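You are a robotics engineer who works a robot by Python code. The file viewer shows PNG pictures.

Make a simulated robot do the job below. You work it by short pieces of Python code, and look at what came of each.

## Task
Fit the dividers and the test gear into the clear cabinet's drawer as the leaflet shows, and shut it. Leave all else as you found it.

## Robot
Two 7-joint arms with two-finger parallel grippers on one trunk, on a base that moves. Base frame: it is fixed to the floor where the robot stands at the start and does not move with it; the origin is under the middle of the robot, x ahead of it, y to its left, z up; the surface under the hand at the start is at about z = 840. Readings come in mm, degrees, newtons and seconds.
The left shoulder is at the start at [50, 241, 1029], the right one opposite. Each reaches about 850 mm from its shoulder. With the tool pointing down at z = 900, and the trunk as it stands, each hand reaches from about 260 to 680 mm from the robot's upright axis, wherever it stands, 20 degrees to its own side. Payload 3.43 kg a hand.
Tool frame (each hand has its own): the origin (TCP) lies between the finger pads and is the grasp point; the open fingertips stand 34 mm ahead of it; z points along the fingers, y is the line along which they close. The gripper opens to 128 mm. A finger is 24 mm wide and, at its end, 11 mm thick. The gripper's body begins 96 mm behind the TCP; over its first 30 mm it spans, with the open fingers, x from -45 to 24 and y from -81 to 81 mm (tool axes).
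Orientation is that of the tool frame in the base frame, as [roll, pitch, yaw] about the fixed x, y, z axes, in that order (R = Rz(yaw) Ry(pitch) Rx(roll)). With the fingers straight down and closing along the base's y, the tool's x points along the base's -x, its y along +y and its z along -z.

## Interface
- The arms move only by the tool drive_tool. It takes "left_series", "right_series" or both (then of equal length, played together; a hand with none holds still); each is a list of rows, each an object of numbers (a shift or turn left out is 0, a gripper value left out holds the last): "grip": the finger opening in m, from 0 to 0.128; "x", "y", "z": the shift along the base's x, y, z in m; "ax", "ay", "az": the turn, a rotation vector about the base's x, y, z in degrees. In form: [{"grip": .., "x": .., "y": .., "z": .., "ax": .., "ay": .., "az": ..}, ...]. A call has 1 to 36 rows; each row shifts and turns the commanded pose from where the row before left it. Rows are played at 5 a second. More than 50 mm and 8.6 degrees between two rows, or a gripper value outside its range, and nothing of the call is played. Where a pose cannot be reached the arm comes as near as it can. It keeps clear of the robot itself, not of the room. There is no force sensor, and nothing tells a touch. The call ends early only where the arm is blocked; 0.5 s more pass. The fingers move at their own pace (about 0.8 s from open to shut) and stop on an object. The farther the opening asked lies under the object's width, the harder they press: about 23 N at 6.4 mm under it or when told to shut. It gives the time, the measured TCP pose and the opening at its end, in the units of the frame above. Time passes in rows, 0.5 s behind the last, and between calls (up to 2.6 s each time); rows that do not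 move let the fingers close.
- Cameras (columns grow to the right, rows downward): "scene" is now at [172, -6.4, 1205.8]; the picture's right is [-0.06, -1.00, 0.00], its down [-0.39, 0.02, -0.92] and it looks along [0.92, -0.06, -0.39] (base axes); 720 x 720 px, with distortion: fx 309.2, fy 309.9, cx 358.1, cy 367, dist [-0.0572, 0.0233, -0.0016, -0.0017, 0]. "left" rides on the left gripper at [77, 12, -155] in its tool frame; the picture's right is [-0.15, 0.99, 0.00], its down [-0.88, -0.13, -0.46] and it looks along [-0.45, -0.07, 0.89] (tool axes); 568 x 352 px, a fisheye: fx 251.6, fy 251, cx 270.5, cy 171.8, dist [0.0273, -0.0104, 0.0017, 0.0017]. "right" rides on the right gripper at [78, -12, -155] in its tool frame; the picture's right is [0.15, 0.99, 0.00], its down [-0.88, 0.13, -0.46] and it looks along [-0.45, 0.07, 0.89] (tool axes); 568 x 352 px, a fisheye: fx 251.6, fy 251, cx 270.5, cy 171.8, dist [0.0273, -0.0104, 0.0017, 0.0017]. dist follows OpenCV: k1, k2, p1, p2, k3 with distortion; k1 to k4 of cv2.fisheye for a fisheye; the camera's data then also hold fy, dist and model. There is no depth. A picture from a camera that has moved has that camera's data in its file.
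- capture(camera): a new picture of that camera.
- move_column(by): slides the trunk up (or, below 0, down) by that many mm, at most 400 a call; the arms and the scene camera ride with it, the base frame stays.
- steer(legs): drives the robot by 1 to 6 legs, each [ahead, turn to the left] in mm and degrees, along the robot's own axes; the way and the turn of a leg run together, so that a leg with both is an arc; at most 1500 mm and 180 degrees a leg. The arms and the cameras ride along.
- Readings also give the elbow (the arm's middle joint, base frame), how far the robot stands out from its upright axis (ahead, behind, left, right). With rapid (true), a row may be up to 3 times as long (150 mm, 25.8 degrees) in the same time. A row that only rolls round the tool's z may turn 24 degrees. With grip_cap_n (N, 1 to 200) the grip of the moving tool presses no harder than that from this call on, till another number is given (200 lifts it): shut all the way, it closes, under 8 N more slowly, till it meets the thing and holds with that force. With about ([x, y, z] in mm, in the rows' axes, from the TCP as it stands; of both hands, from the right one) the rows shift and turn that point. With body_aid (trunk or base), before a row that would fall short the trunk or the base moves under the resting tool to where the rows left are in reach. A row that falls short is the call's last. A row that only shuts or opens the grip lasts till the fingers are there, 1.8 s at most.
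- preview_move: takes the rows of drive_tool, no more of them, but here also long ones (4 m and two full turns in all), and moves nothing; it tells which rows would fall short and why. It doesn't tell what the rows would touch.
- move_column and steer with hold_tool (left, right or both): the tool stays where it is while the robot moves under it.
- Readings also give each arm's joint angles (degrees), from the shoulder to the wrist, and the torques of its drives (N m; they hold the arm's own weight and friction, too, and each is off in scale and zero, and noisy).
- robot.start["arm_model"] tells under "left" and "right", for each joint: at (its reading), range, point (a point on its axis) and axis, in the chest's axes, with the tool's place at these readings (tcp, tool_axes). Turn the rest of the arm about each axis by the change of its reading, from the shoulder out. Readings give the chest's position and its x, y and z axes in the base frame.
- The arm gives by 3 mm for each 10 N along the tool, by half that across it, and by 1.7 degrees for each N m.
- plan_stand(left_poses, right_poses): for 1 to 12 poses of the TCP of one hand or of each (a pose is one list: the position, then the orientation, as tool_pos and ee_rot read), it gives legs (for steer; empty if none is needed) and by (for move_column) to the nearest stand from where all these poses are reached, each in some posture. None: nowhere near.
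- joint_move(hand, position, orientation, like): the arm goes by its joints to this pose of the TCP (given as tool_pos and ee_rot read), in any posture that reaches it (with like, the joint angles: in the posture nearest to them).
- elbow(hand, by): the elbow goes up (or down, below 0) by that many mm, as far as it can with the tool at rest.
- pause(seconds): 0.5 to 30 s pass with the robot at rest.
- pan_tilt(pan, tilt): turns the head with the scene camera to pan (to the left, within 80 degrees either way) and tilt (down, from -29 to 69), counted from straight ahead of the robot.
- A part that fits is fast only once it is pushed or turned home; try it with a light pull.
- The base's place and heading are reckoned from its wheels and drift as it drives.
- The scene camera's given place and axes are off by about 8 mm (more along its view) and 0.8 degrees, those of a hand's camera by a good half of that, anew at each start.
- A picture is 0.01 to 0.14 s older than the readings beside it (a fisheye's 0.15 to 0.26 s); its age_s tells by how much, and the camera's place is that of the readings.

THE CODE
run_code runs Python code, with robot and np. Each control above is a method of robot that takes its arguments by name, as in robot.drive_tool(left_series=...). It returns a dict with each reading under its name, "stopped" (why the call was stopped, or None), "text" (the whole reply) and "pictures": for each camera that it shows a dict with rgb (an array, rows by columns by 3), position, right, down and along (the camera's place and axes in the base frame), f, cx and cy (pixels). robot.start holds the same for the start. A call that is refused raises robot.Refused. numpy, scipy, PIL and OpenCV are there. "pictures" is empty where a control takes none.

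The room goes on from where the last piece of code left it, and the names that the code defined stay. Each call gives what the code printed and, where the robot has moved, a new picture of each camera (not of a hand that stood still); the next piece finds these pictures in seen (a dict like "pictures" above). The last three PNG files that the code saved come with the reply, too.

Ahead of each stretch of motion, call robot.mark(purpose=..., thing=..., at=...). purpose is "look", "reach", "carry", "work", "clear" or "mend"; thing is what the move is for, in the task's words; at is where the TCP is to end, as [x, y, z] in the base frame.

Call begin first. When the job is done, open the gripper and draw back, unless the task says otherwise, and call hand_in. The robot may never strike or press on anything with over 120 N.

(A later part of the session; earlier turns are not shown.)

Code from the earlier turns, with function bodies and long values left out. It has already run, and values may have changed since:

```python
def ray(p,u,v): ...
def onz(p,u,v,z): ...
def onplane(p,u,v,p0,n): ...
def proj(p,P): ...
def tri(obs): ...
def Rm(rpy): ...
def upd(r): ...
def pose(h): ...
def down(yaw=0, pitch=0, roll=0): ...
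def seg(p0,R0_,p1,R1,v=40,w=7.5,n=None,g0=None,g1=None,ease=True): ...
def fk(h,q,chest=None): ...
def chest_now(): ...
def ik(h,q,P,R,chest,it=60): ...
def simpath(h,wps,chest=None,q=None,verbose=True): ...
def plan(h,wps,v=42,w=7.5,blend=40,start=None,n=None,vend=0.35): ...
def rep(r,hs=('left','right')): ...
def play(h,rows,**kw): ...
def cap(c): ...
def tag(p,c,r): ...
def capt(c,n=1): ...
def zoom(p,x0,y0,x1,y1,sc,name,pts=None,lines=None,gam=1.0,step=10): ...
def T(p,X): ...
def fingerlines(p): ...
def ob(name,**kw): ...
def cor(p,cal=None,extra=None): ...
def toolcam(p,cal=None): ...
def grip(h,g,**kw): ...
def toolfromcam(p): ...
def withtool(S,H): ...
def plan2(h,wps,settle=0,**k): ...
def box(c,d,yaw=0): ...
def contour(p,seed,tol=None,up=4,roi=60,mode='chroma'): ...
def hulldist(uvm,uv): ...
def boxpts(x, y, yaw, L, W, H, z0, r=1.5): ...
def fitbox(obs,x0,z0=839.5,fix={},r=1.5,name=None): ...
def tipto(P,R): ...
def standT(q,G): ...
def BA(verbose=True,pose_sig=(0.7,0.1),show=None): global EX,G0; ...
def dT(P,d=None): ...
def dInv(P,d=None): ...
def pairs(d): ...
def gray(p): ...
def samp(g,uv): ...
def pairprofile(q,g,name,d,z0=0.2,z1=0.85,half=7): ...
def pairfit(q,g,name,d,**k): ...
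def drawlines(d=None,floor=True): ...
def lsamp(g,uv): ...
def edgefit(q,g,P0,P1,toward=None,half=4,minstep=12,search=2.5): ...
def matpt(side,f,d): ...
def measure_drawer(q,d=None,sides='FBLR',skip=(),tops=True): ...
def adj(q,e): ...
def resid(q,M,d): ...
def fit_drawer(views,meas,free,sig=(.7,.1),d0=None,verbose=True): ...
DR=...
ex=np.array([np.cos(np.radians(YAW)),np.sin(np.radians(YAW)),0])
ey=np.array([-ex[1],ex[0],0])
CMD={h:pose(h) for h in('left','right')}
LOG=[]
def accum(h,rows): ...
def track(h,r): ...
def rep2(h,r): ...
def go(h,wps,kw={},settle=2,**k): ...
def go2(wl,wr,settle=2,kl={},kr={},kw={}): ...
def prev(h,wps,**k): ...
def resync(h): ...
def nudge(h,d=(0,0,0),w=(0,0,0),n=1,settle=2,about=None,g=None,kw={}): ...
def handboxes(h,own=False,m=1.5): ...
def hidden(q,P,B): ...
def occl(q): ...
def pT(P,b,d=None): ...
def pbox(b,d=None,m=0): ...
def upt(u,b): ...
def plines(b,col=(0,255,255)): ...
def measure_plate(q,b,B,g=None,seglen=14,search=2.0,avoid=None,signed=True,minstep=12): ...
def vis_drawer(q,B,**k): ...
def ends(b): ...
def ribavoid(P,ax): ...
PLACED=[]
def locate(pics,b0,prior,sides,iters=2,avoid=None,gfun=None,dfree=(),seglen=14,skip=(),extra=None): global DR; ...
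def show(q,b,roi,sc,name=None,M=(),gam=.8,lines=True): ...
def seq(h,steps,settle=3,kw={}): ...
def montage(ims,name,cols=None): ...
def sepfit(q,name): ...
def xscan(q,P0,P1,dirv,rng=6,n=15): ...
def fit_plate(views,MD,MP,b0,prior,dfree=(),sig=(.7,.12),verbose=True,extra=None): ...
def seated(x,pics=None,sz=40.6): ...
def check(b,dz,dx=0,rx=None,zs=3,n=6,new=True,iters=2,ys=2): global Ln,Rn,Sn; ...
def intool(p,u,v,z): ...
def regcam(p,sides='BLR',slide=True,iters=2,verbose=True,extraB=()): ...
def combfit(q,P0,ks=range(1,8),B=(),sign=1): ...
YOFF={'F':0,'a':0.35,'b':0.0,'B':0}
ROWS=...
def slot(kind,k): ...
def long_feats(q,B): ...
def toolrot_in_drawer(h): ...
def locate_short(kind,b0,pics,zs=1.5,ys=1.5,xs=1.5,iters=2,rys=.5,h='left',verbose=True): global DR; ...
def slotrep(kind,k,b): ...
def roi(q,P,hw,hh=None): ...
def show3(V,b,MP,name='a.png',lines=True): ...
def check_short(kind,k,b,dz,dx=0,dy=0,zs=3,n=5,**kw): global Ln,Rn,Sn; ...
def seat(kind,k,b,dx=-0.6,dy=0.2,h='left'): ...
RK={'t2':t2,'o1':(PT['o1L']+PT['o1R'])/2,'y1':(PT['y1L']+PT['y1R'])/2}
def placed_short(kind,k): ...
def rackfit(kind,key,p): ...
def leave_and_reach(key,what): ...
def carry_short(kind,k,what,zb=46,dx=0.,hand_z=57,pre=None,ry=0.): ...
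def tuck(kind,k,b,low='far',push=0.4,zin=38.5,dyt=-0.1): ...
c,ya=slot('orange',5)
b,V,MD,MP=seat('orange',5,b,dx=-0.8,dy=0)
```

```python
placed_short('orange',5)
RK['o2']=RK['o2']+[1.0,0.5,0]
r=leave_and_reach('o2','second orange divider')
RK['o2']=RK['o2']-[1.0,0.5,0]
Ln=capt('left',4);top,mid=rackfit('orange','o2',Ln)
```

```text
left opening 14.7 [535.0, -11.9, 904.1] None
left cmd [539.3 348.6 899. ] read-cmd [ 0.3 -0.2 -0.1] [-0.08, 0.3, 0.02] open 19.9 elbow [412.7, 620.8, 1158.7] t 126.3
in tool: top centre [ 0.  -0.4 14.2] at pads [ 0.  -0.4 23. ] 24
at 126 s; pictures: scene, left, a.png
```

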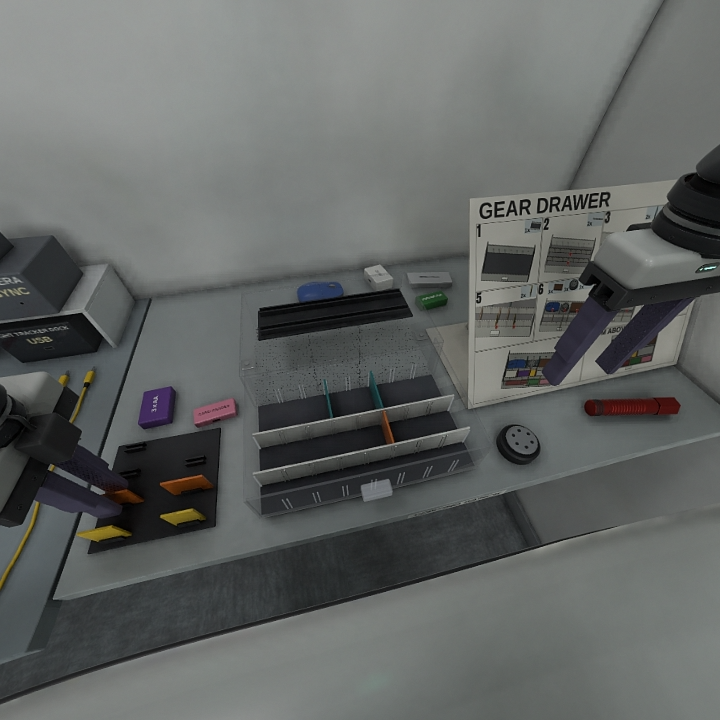

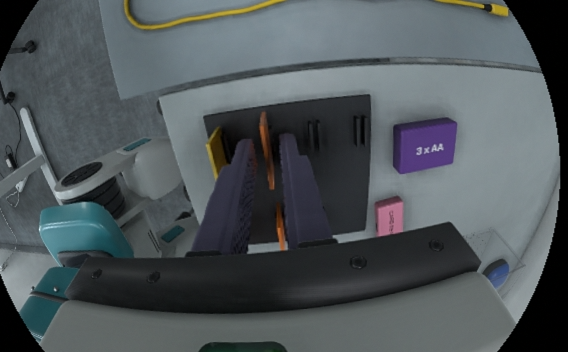

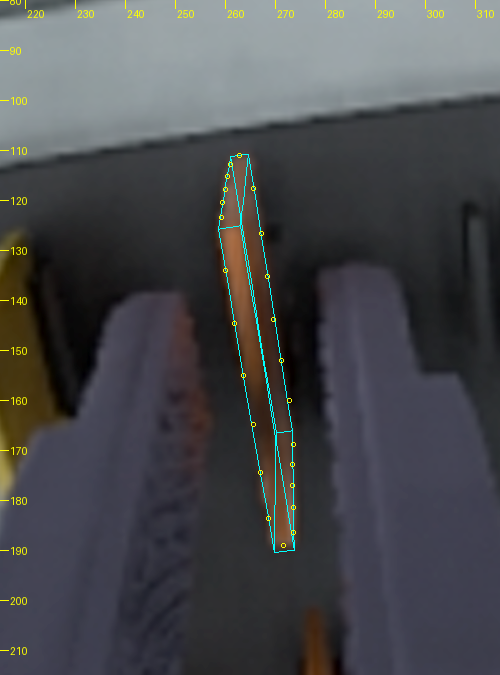

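```python
b,V,MD,MP=carry_short('orange',4,'second orange divider, to slot 4 of the middle row',zb=46,dx=-0.5,hand_z=55.3,ry=4)
```

```text
left opening 1.8 [539.6, 348.4, 898.8] None
left cmd [539.7  23.9 950.6] read-cmd [ 0.2 -2.4 -1.3] [0.12, 0.29, 0.12] open 1.8 elbow [551.4, 312.9, 1253.0] t 131.0
x=-16.95(0.30) y=-0.42(0.16) z=45.22(0.66) rx=0.11(0.21) ry=3.80(0.40) rz=0.13(0.20) sx=51.42(0.27) sy=2.95(0.18) sz=40.62(0.43) drawer x 551.32
  S drawer 64 0.39 plate 9 0.21 out 0 [-0.15, -0.06, 0.4, 0.04, 0.04, -0.09, -0.02]
  L drawer 54 0.25 plate 8 0.13 out 0 [0.28, 0.76, 1.31, 0.1, -0.11, -0.07, -0.1]
  R drawer 44 0.37 plate 16 0.31 out 0 [-0.08, 0.21, 0.07, 0.06, 0.03, -0.01, -0.0]
near end: gap -0.71 dy -0.83 z 46.9 | far end: gap 1.25 dy -0.22 z 43.5
at 131 s; pictures: scene, left, a.png
```

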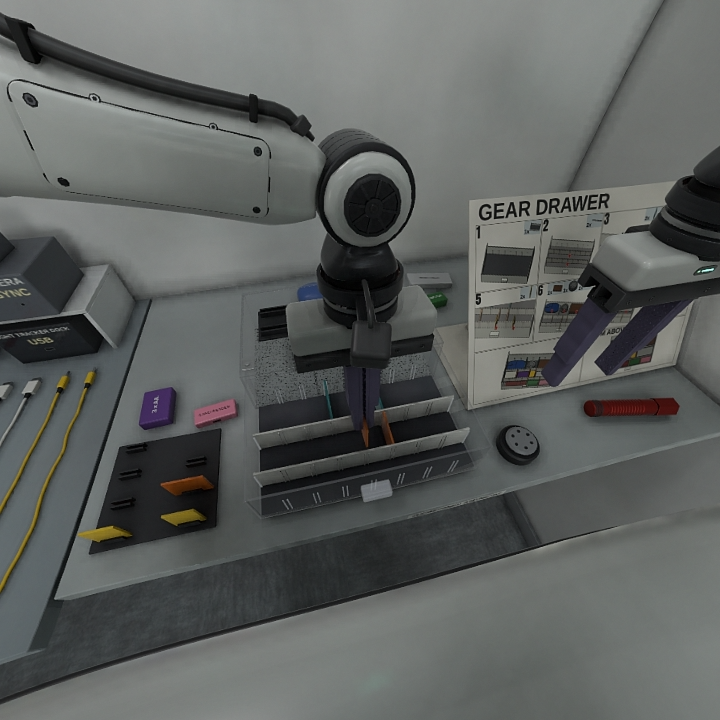

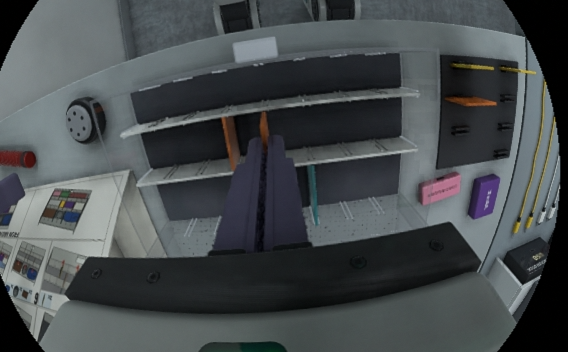

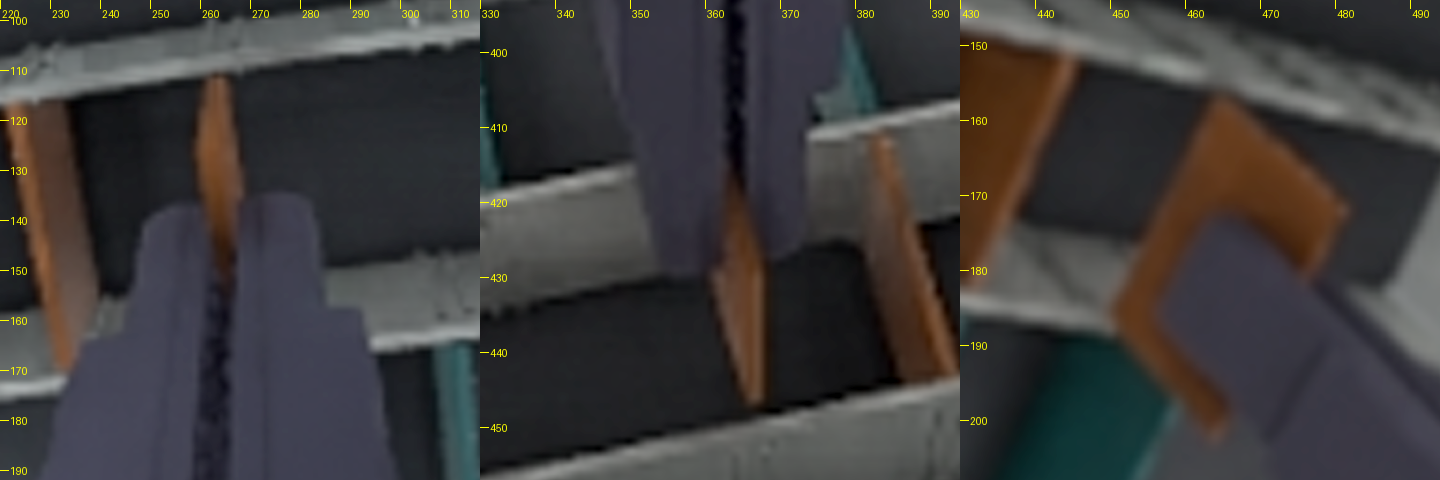

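```python
def combs():
    B=occl(V['L'])+[pbox(a,m=1) for a in PLACED[2:]]+[pbox(b,m=1)]
    print('cam y',dInv(V['L']['position'])[0],'\n b',combfit(V['L'],(DR['xb']-2.8,0),B=B),'\n a',combfit(V['L'],(DR['xa']-2.8,0),B=B))
combs()
robot.mark(purpose='work',thing='second orange divider, into slot 4',at=(CMD['left'][0]+[0,0,-45]).tolist())
r=tuck('orange',4,b,push=0.2,dyt=0.3)
c,ya=slot('orange',4);b.update(x=c[0],y=c[1],ry=0,z=37.3)
b,V,MD,MP=check_short('orange',4,b,0,iters=3,rys=1.5);combs()
```

```text
cam y [-75.3  12.7 252.7] 
 b [(1.0, 0.1, 19.1, 0.98), (2.0, 0.05, 21.0, 0.91), (3.0, -0.4, 18.6, 0.77), (6.0, -1.1, 20.2, 0.82), (7.0, -0.8, 14.0, 0.6)] 
 a [(1.0, 1.3, 11.1, 0.76), (2.0, 0.5, 35.7, 0.94), (3.0, 0.4, 27.9, 0.92), (4.0, -0.15, 28.7, 0.81), (5.0, -0.7, 34.3, 0.96), (6.0, -1.25, 27.6, 0.63), (7.0, -1.2, 44.2, 0.53)]
left cmd [537.2  24.8 942.9] read-cmd [ 0.6  0.  -0.8] [0.05, -0.1, 0.11] open 1.8 elbow [542.9, 310.0, 1266.0] t 132.9
x=-15.36(0.35) y=1.41(0.28) z=37.84(0.77) rx=0.18(0.22) ry=-0.08(0.59) rz=-0.58(0.20) sx=51.45(0.27) sy=2.96(0.18) sz=40.60(0.43) drawer x 552.20
  S drawer 55 0.42 plate 1 0.69 out 0 [0.21, -0.08, 0.39, 0.01, -0.02, -0.05, 0.12]
  L drawer 54 0.20 plate 8 0.38 out 0 [-0.53, -0.3, 0.88, -0.0, -0.01, -0.11, -0.15]
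  R drawer 43 0.38 plate 17 0.32 out 0 [0.3, 0.14, -0.08, 0.01, -0.03, -0.08, -0.0]
near end: gap 0.81 dy 1.32 z 37.8 | far end: gap -0.43 dy 1.30 z 37.9
cam y [-87.9  15.5 241.8] 
 b [(1.0, 0.5, 18.5, 0.88), (2.0, 0.3, 11.1, 0.86), (6.0, -0.6, 24.3, 0.95), (7.0, -1.05, 15.3, 0.83)] 
 a [(1.0, 1.5, 26.2, 0.83), (2.0, 1.0, 28.9, 0.96), (3.0, 0.2, 28.5, 0.92), (4.0, 0.25, 36.9, 0.89), (5.0, -0.3, 26.9, 0.83), (6.0, -0.75, 26.1, 0.93), (7.0, -1.3, 33.9, 0.86)]
at 133 s; pictures: scene, left, a.png
```

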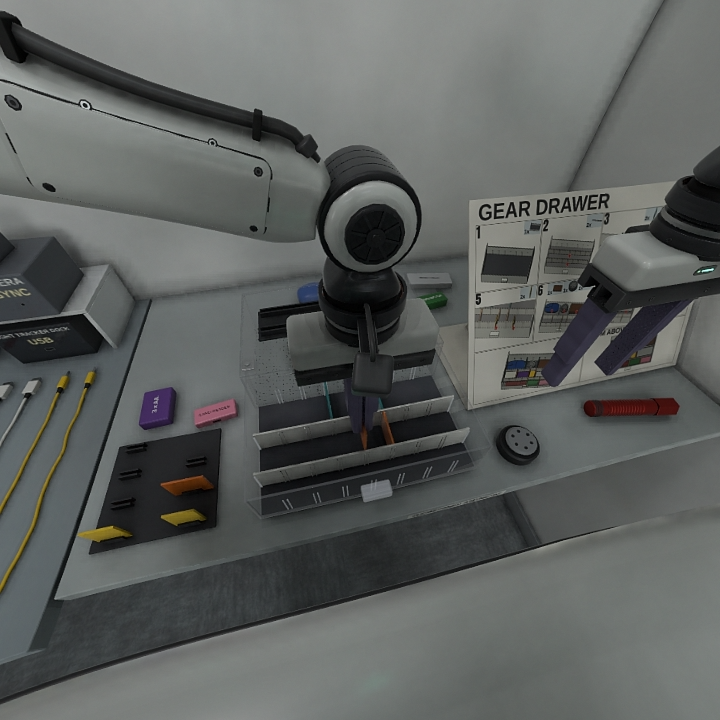

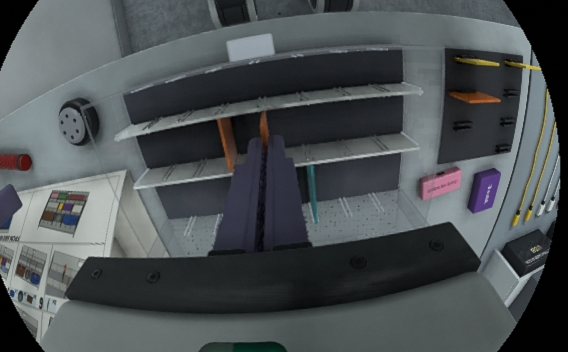

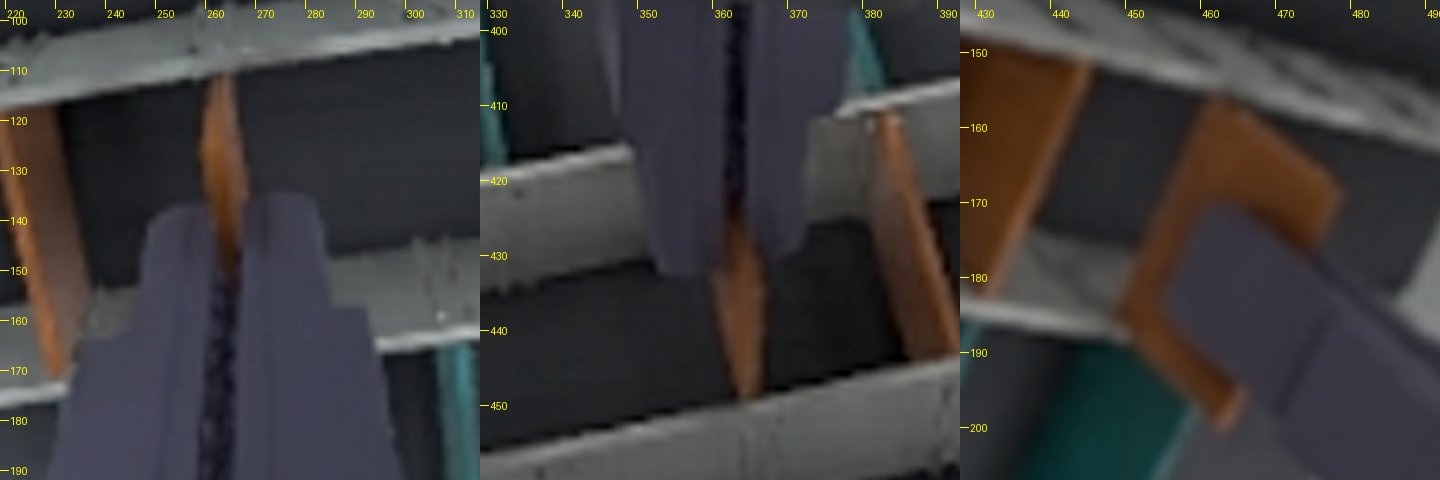

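```python
YOFF.update(a=0.2,b=-0.25)
r=seq('left',[([-0.5,-1.45,-0.6],[0,0,0.1],pT([0,0,0],b)[0],2),([0,0,-4.9],[0,0,0],None,3)])
b,V,MD,MP=check_short('orange',4,b,-4.5,dx=-.5,dy=-1.45,iters=3)
```

```text
left cmd [536.7  23.4 937.4] read-cmd [ 1.3 -2.1  3.1] [0.04, -0.2, -0.09] open 1.8 elbow [542.8, 309.5, 1261.5] t 134.6
x=-15.82(0.32) y=-1.36(0.31) z=35.79(0.77) rx=0.19(0.23) ry=-0.34(0.42) rz=-0.65(0.20) sx=51.48(0.27) sy=2.95(0.18) sz=40.56(0.44) drawer x 551.99
  S drawer 55 0.50 plate 0 0.00 out 0 [0.1, -0.06, 0.38, 0.02, -0.01, -0.07, 0.0]
  L drawer 54 0.31 plate 7 0.55 out 0 [-0.29, 0.73, 1.25, 0.05, 0.01, -0.03, -0.08]
  R drawer 44 0.35 plate 15 0.37 out 0 [0.24, 0.11, 0.04, 0.03, -0.02, -0.06, -0.03]
near end: gap 0.33 dy -1.27 z 35.6 | far end: gap 0.02 dy -1.40 z 35.9
at 135 s; pictures: scene, a.png
```

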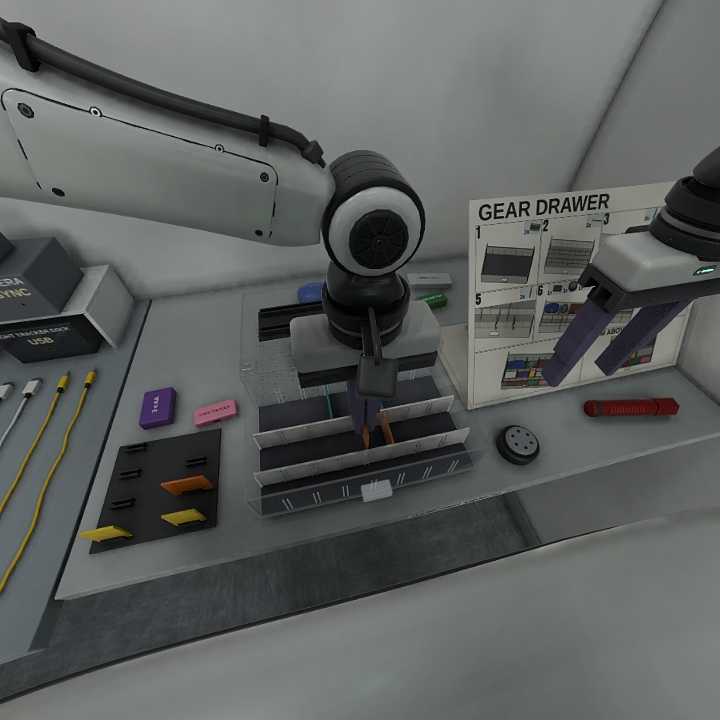

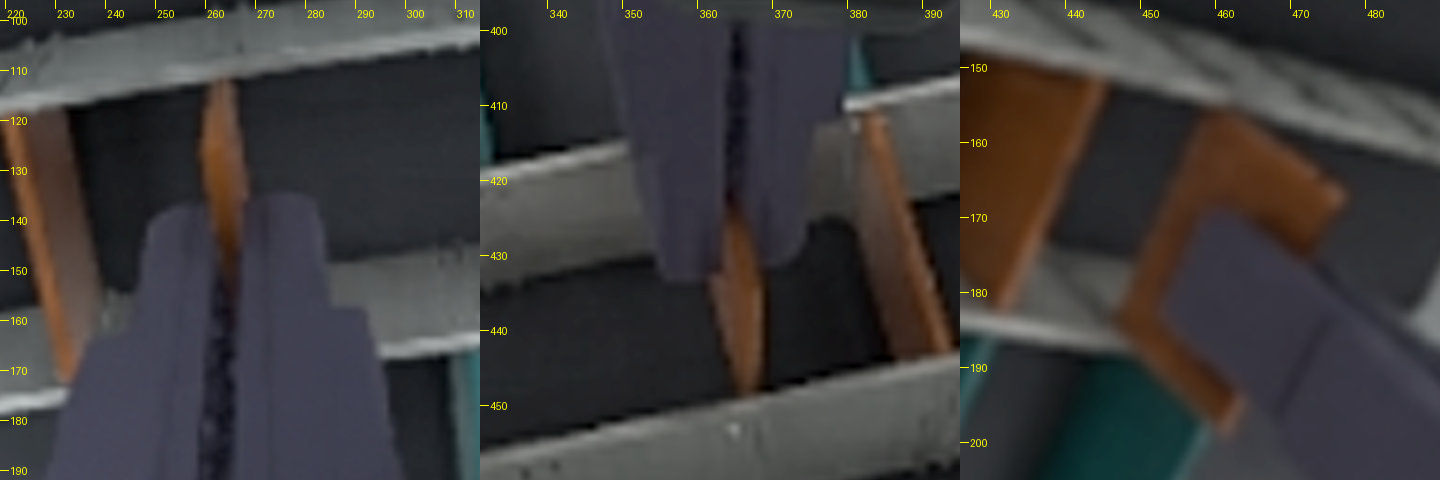

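```python
r=seq('left',[([0,0,1.5],[0,0,0.15],pT([0,0,0],b)[0],1),([0,2.0,0],[0,0,0],None,4),([0,-0.5,-2.3],[0,0,0],None,2)])
b,V,MD,MP=check_short('orange',4,b,-3,dy=1.3,iters=3)
```

```text
left cmd [536.8  24.9 936.6] read-cmd [ 0.5 -0.9  0.4] [-0.05, 0.01, -0.04] open 1.8 elbow [543.3, 310.6, 1260.8] t 136.7
x=-15.19(0.34) y=0.58(0.31) z=33.10(0.77) rx=0.09(0.22) ry=-0.29(0.43) rz=-0.49(0.20) sx=51.47(0.27) sy=2.97(0.18) sz=40.56(0.44) drawer x 552.03
  S drawer 48 0.25 plate 0 0.00 out 0 [0.09, -0.16, 0.15, 0.04, -0.03, -0.09, 0.0]
  L drawer 54 0.21 plate 7 0.42 out 0 [-0.16, 0.59, 1.97, 0.07, -0.06, -0.02, -0.03]
  R drawer 44 0.51 plate 15 0.25 out 0 [0.11, 0.2, -0.08, 0.04, -0.02, -0.06, -0.05]
near end: gap 0.98 dy 0.60 z 33.0 | far end: gap -0.60 dy 0.61 z 33.2
at 137 s; pictures: scene, left, a.png
```

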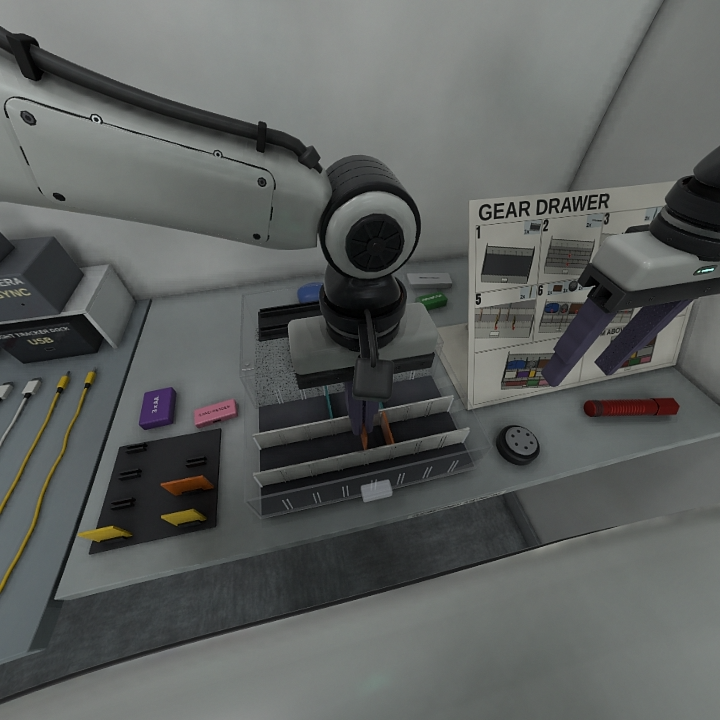

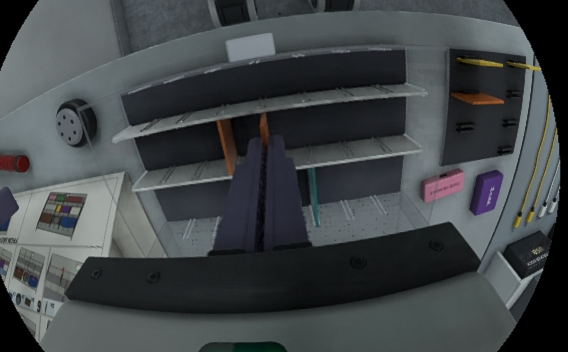

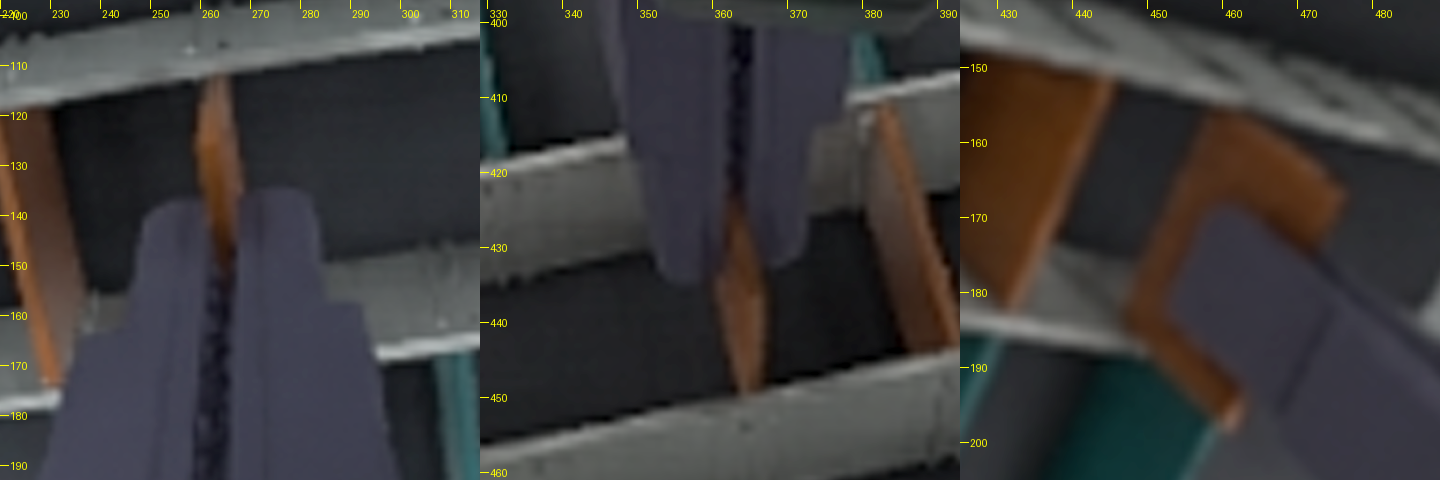

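```python
def finish(kind,k,b,dx=-0.6,dy=0.,first=3.):
    r=seq('left',[([dx/2,dy,-first],[0,0,0],None,2)],settle=1)
    e,w=LOG[-1][1:]
    if e[2]<2.3:
        b=dict(b,z=b['z']-first); return seat(kind,k,b,dx=dx/2,dy=0)
    print('NOT FREE'); return check_short(kind,k,b,0)
b,V,MD,MP=finish('orange',4,b,dx=-.8,dy=-.4)
```

```text
left cmd [536.3  24.5 933.6] read-cmd [-0.5 -1.  -0.3] [-0.05, 0.01, -0.04] open 1.8 elbow [544.9, 309.3, 1258.5] t 137.6
left cmd [535.9  24.5 901. ] read-cmd [-0.7 -0.3  3.6] [0.04, -0.2, -0.14] open 1.8 elbow [549.6, 304.3, 1245.2] t 139.1
x=-16.94(0.53) y=0.64(0.33) z=-0.08(1.22) rx=-0.01(0.24) ry=-0.49(0.47) rz=-0.59(0.20) sx=51.33(0.30) sy=2.95(0.20) sz=40.80(0.49) drawer x 551.89
  S drawer 41 0.42 plate 0 0.00 out 0 [0.08, -0.07, 0.26, 0.04, -0.03, -0.09, 0.0]
  L drawer 50 0.37 plate 1 0.41 out 0 [-0.21, 0.15, 2.16, 0.0, 0.0, -0.08, -0.08]
  R drawer 41 0.43 plate 5 0.25 out 0 [0.14, -0.05, 0.06, 0.03, -0.05, -0.09, -0.14]
near end: gap -0.71 dy 0.70 z -0.3 | far end: gap 1.22 dy 0.62 z 0.1
at 139 s; pictures: scene, left, a.png
```

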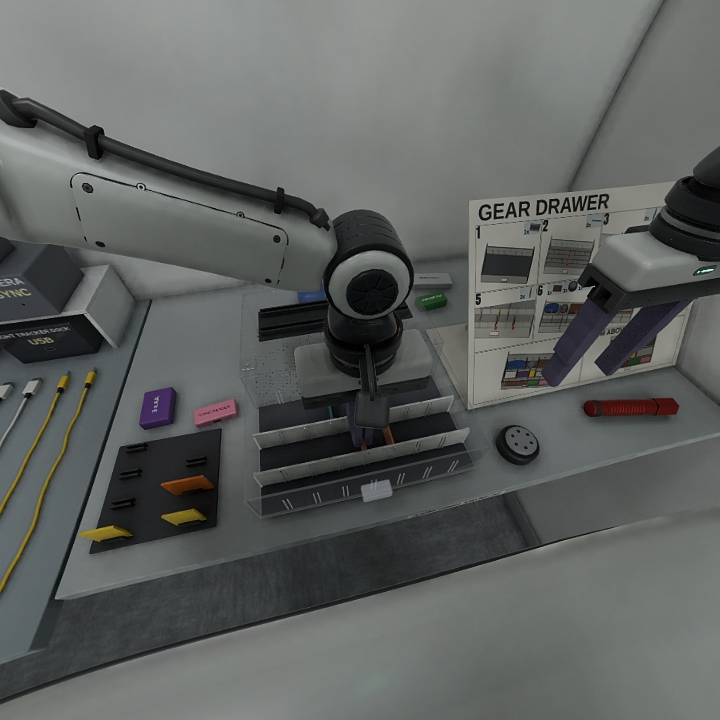

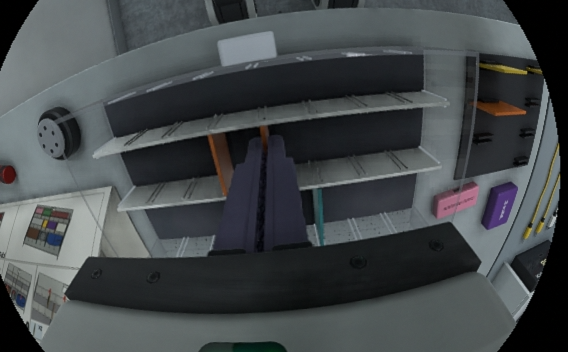

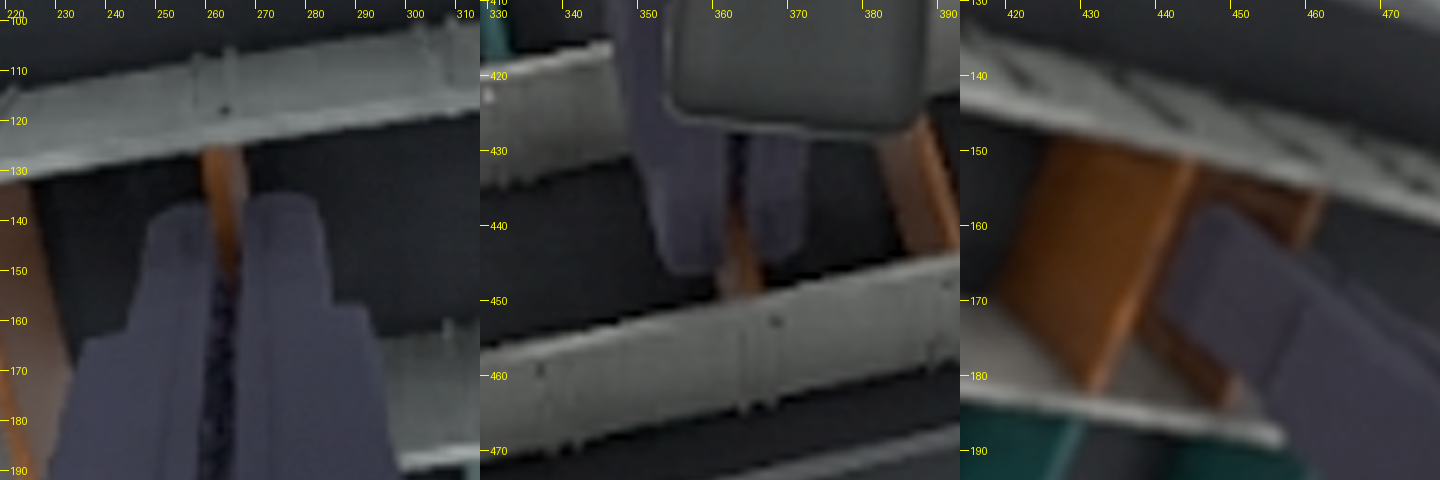

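```python
placed_short('orange',4)
r=leave_and_reach('o1','third orange divider')
Ln=capt('left',4);top,mid=rackfit('orange','o1',Ln)
```

```text
left opening 14.7 [535.9, 24.4, 900.8] None
left cmd [533.8 259.3 899. ] read-cmd [1.5 0.6 0.9] [-0.19, 0.11, 0.22] open 19.9 elbow [495.9, 555.5, 1184.7] t 143.8
in tool: top centre [-1.5 -2.1 16.5] at pads [-1.5 -2.  25.3] 24
at 144 s; pictures: scene, left, a.png
```

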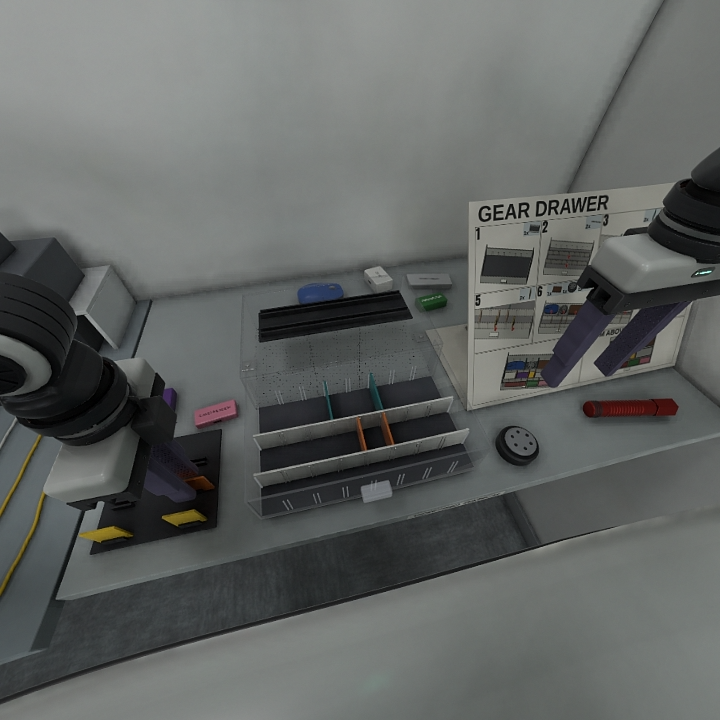

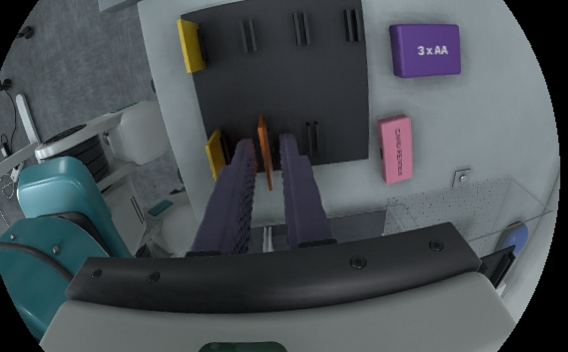

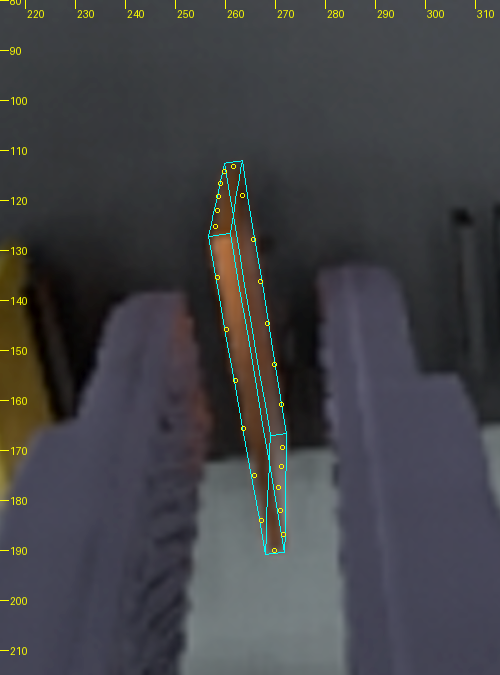

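```python
b,V,MD,MP=carry_short('orange',2,'third orange divider, to slot 2 of the middle row',zb=46,dx=-0.8,hand_z=56.5,ry=4,pre=-1.7*ex-1.2*ey);combs()
```

```text
left cmd [532.  258.2 899. ] read-cmd [ 1.  -0.9  1. ] [-0.2, 0.01, 0.22] open 2.3 elbow [496.8, 552.6, 1185.3] t 144.7
left cmd [543.   96.2 951.8] read-cmd [-0.6 -1.5  0.3] [-0.2, 0.01, -0.16] open 2.3 elbow [543.3, 383.4, 1267.3] t 148.6
x=-17.57(0.31) y=71.60(0.17) z=46.78(0.68) rx=-0.16(0.20) ry=3.92(0.40) rz=-0.13(0.19) sx=51.19(0.27) sy=2.96(0.18) sz=40.96(0.42) drawer x 551.73
  S drawer 63 0.47 plate 9 0.30 out 0 [0.19, 0.15, 0.43, -0.0, 0.01, -0.08, 0.01]
  L drawer 46 0.23 plate 9 0.17 out 0 [-0.21, 1.05, 0.7, 0.05, -0.05, -0.05, -0.1]
  R drawer 48 0.32 plate 17 0.23 out 0 [0.08, -0.01, 0.01, 0.02, -0.01, -0.08, -0.25]
near end: gap -1.22 dy -1.08 z 48.5 | far end: gap 1.98 dy -0.75 z 45.0
cam y [-76.6  86.1 256. ] 
 b [(6.0, -1.3, 19.4, 0.89), (7.0, -1.5, 15.3, 0.55)] 
 a [(1.0, 0.65, 32.4, 0.9), (2.0, 0.25, 25.1, 0.87), (3.0, -0.2, 28.2, 0.94), (4.0, -0.75, 27.6, 0.96), (5.0, -0.8, 28.2, 0.93), (6.0, -0.75, 10.4, 0.84), (7.0, -1.1, 10.8, 0.77)]
at 149 s; pictures: scene, left, a.png
```

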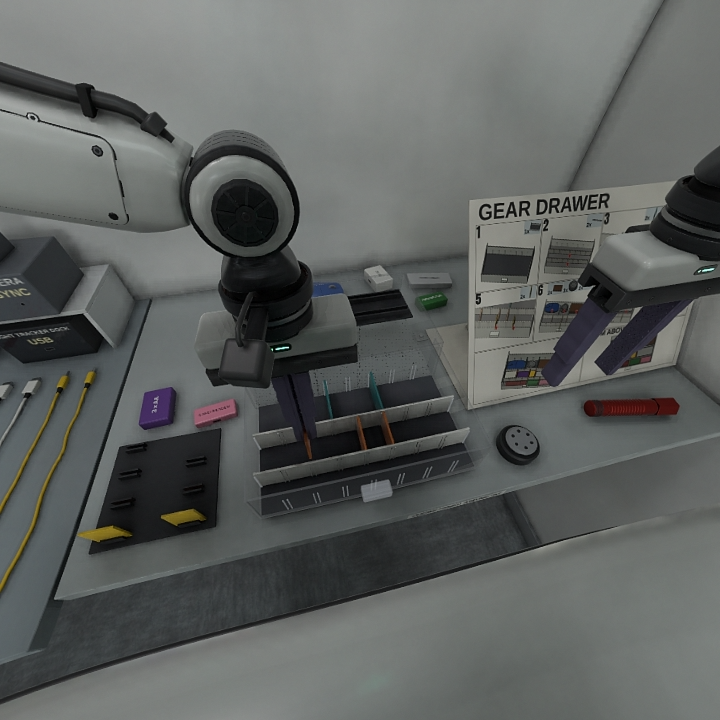

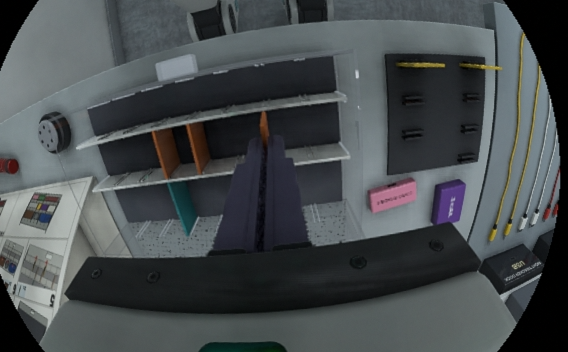

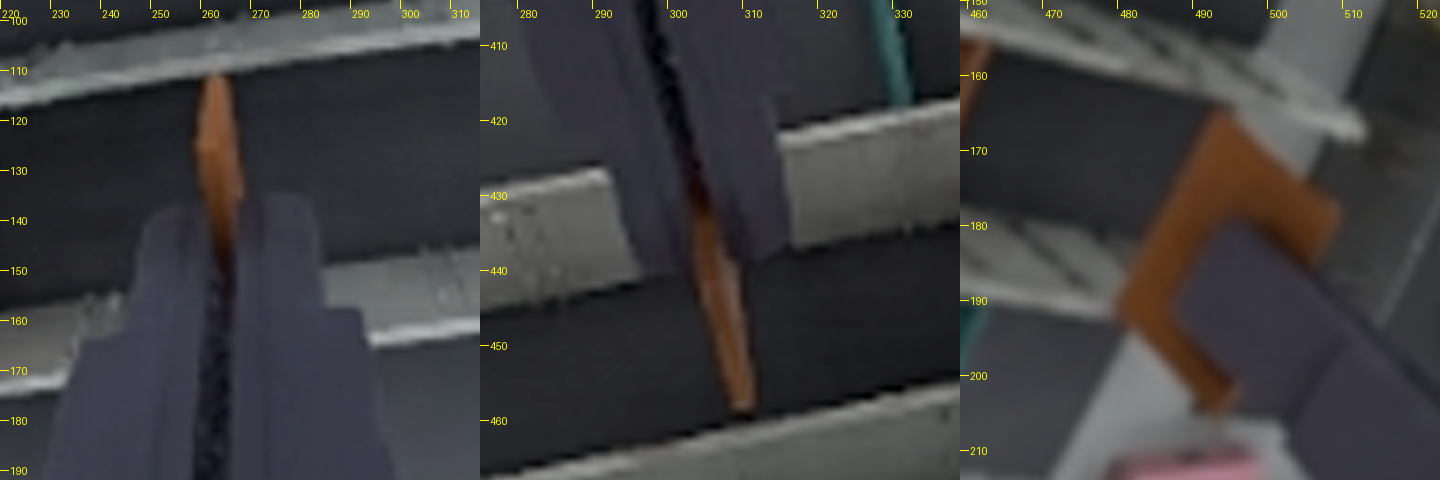

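```python
YOFF.update(a=0.35,b=0.0)
robot.mark(purpose='work',thing='third orange divider, into slot 2',at=(CMD['left'][0]+[0,0,-46]).tolist())
r=tuck('orange',2,b,push=0.2,dyt=-0.3)
c,ya=slot('orange',2);b.update(x=c[0],y=c[1],ry=0,z=37.3)
b,V,MD,MP=check_short('orange',2,b,0,iters=3,rys=1.5);combs()
```

```text
left cmd [541.2  97.1 942.5] read-cmd [-0.5 -1.9  0.5] [-0.32, 0.04, -0.02] open 2.3 elbow [539.5, 382.4, 1272.5] t 150.5
x=-16.04(0.40) y=72.95(0.39) z=36.75(0.75) rx=-0.26(0.22) ry=0.14(0.68) rz=-0.26(0.20) sx=51.27(0.27) sy=2.94(0.18) sz=40.72(0.43) drawer x 551.67
  S drawer 58 0.44 plate 0 0.00 out 0 [0.11, 0.08, 0.45, 0.0, 0.01, -0.07, 0.0]
  L drawer 47 0.30 plate 7 0.28 out 0 [-0.14, 0.37, 0.67, 0.07, -0.0, -0.11, -0.12]
  R drawer 47 0.33 plate 16 0.37 out 0 [0.06, 0.09, -0.05, 0.03, -0.02, -0.08, -0.27]
near end: gap 0.22 dy 0.17 z 36.8 | far end: gap 0.35 dy 0.29 z 36.7
cam y [-89.1  88.1 242. ] 
 b [(1.0, 0.55, 15.9, 0.71), (7.0, -0.8, 7.5, 0.82)] 
 a [(1.0, 1.0, 26.1, 0.92), (2.0, 0.6, 31.3, 0.93), (3.0, 0.45, 31.1, 0.87), (4.0, -0.25, 28.7, 0.93), (5.0, -0.65, 23.0, 0.91), (6.0, -0.85, 30.1, 0.66), (7.0, -1.05, 20.9, 0.79)]
at 151 s; pictures: scene, left, a.png
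```

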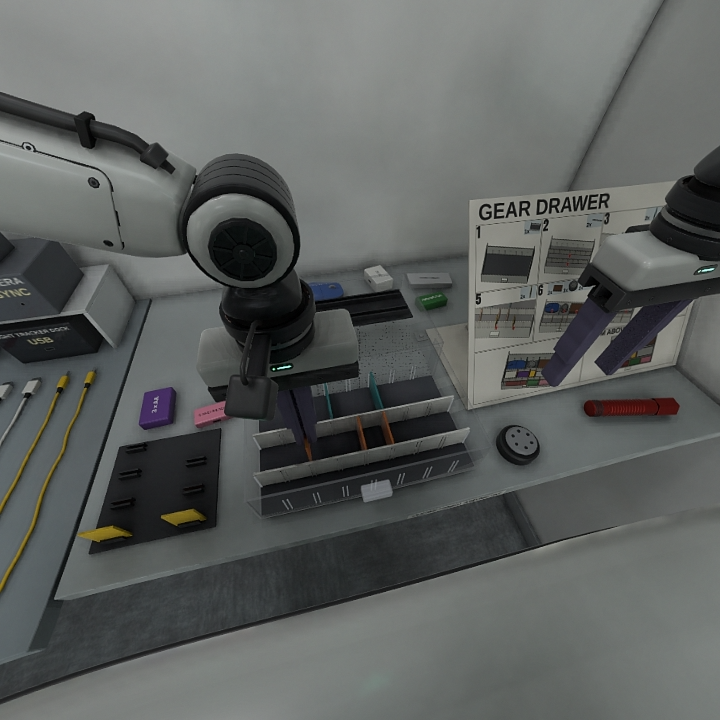

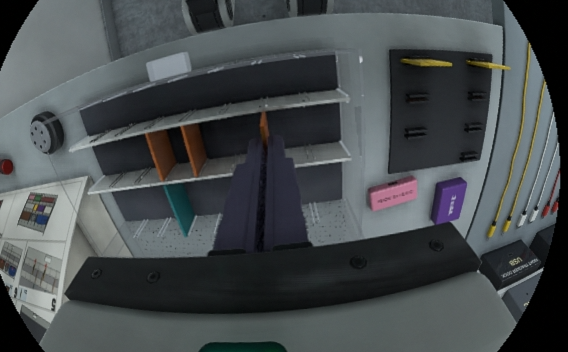

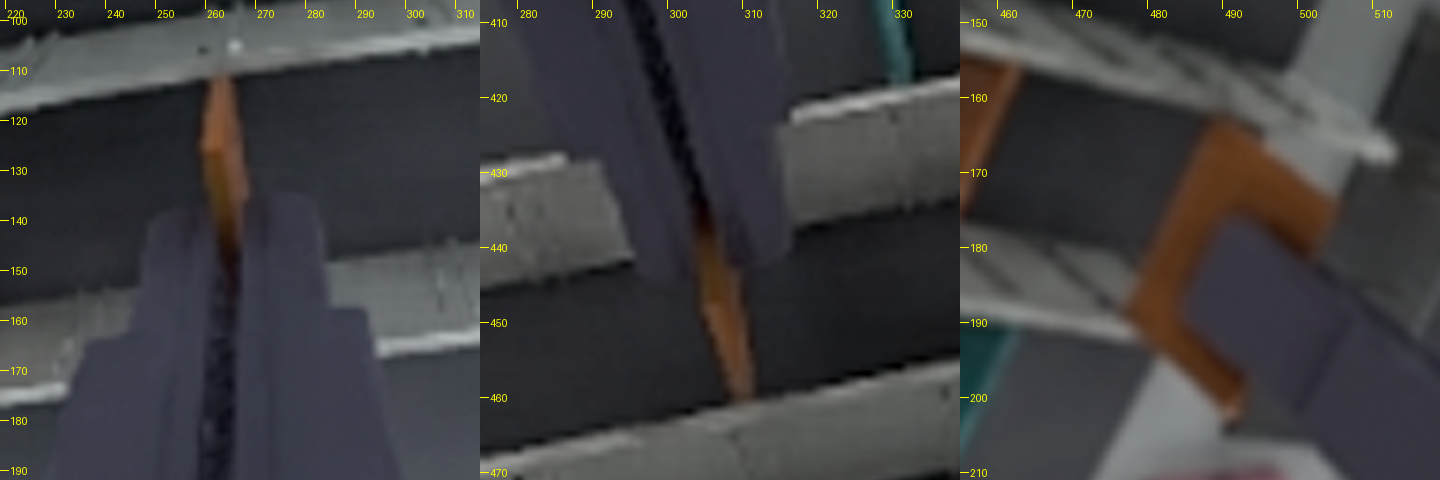

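```python
r=seq('left',[([0,0,-4.6],[0,0,0],None,3)])
b,V,MD,MP=check_short('orange',2,b,-3.5,iters=2)
```

```text
left cmd [541.2  97.1 937.9] read-cmd [-0.8 -1.6  2.6] [-0.3, 0.24, 0.08] open 2.3 elbow [541.6, 383.1, 1270.6] t 151.8
x=-15.90(0.34) y=72.33(0.39) z=35.50(0.74) rx=-0.32(0.22) ry=0.25(0.42) rz=-0.16(0.20) sx=51.18(0.27) sy=2.94(0.18) sz=40.95(0.43) drawer x 552.24
  S drawer 59 0.41 plate 0 0.00 out 0 [0.36, 0.08, 0.29, -0.0, -0.04, -0.1, 0.0]
  L drawer 45 0.29 plate 7 0.13 out 0 [-0.61, 0.75, 1.55, 0.03, -0.05, -0.05, -0.14]
  R drawer 47 0.30 plate 16 0.43 out 0 [0.3, 0.02, 0.03, 0.02, -0.06, -0.07, -0.3]
near end: gap 0.40 dy -0.49 z 35.6 | far end: gap 0.26 dy -0.28 z 35.4
at 152 s; pictures: scene, a.png
```

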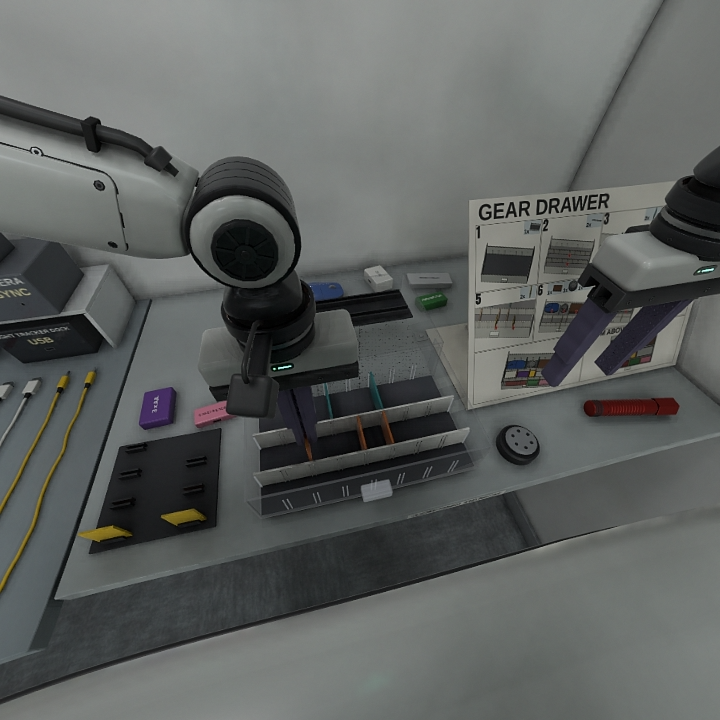

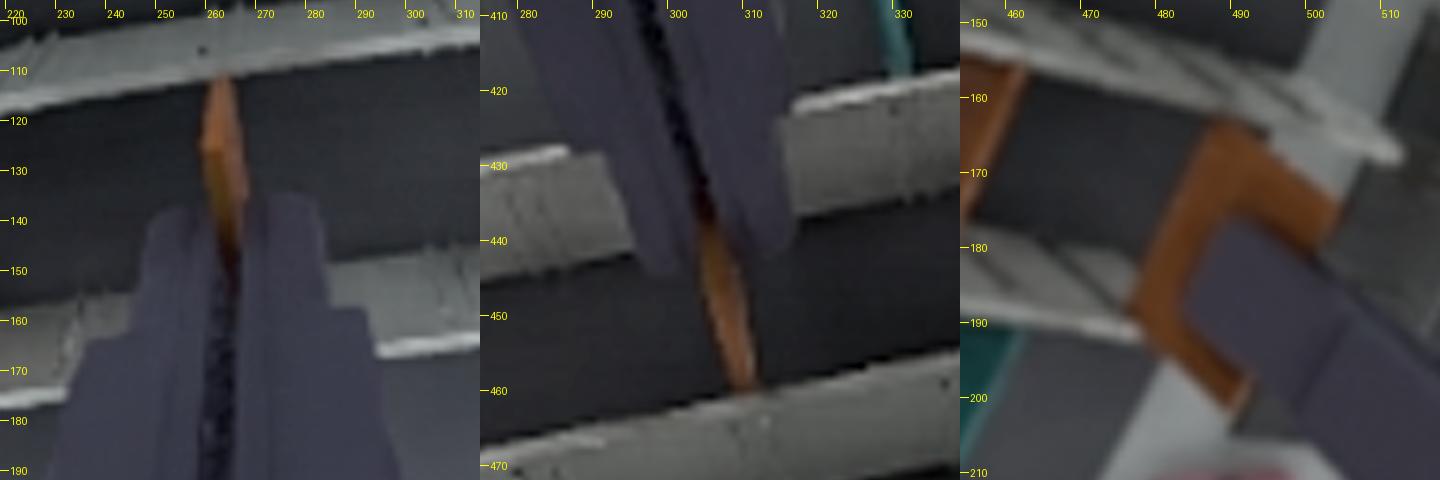

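```python
r=seq('left',[([0,0,1.3],[0.2,0,-0.1],pT([0,0,0],b)[0],1),([0,1.3,0],[0,0,0],None,3),([0,-0.4,-2.3],[0,0,0],None,2)])
b,V,MD,MP=check_short('orange',2,b,-3,dy=.6,iters=2)
```

```text
left cmd [541.2  97.8 937. ] read-cmd [-0.1 -0.5  2.5] [-0.0, 0.22, 0.08] open 2.3 elbow [543.1, 378.6, 1273.3] t 153.7
x=-15.82(0.35) y=73.72(0.38) z=32.40(0.77) rx=0.21(0.22) ry=0.30(0.43) rz=-0.27(0.20) sx=51.21(0.27) sy=2.92(0.18) sz=40.79(0.43) drawer x 551.60
  S drawer 60 0.46 plate 0 0.00 out 0 [0.11, -0.03, 0.37, 0.01, 0.01, -0.07, 0.0]
  L drawer 48 0.28 plate 7 0.36 out 0 [-0.19, 0.21, 1.14, 0.01, -0.01, -0.07, -0.17]
  R drawer 47 0.43 plate 16 0.40 out 0 [0.1, 0.09, -0.03, 0.02, -0.01, -0.03, -0.32]
near end: gap 0.47 dy 0.95 z 32.5 | far end: gap 0.16 dy 1.06 z 32.3
at 154 s; pictures: scene, a.png
```

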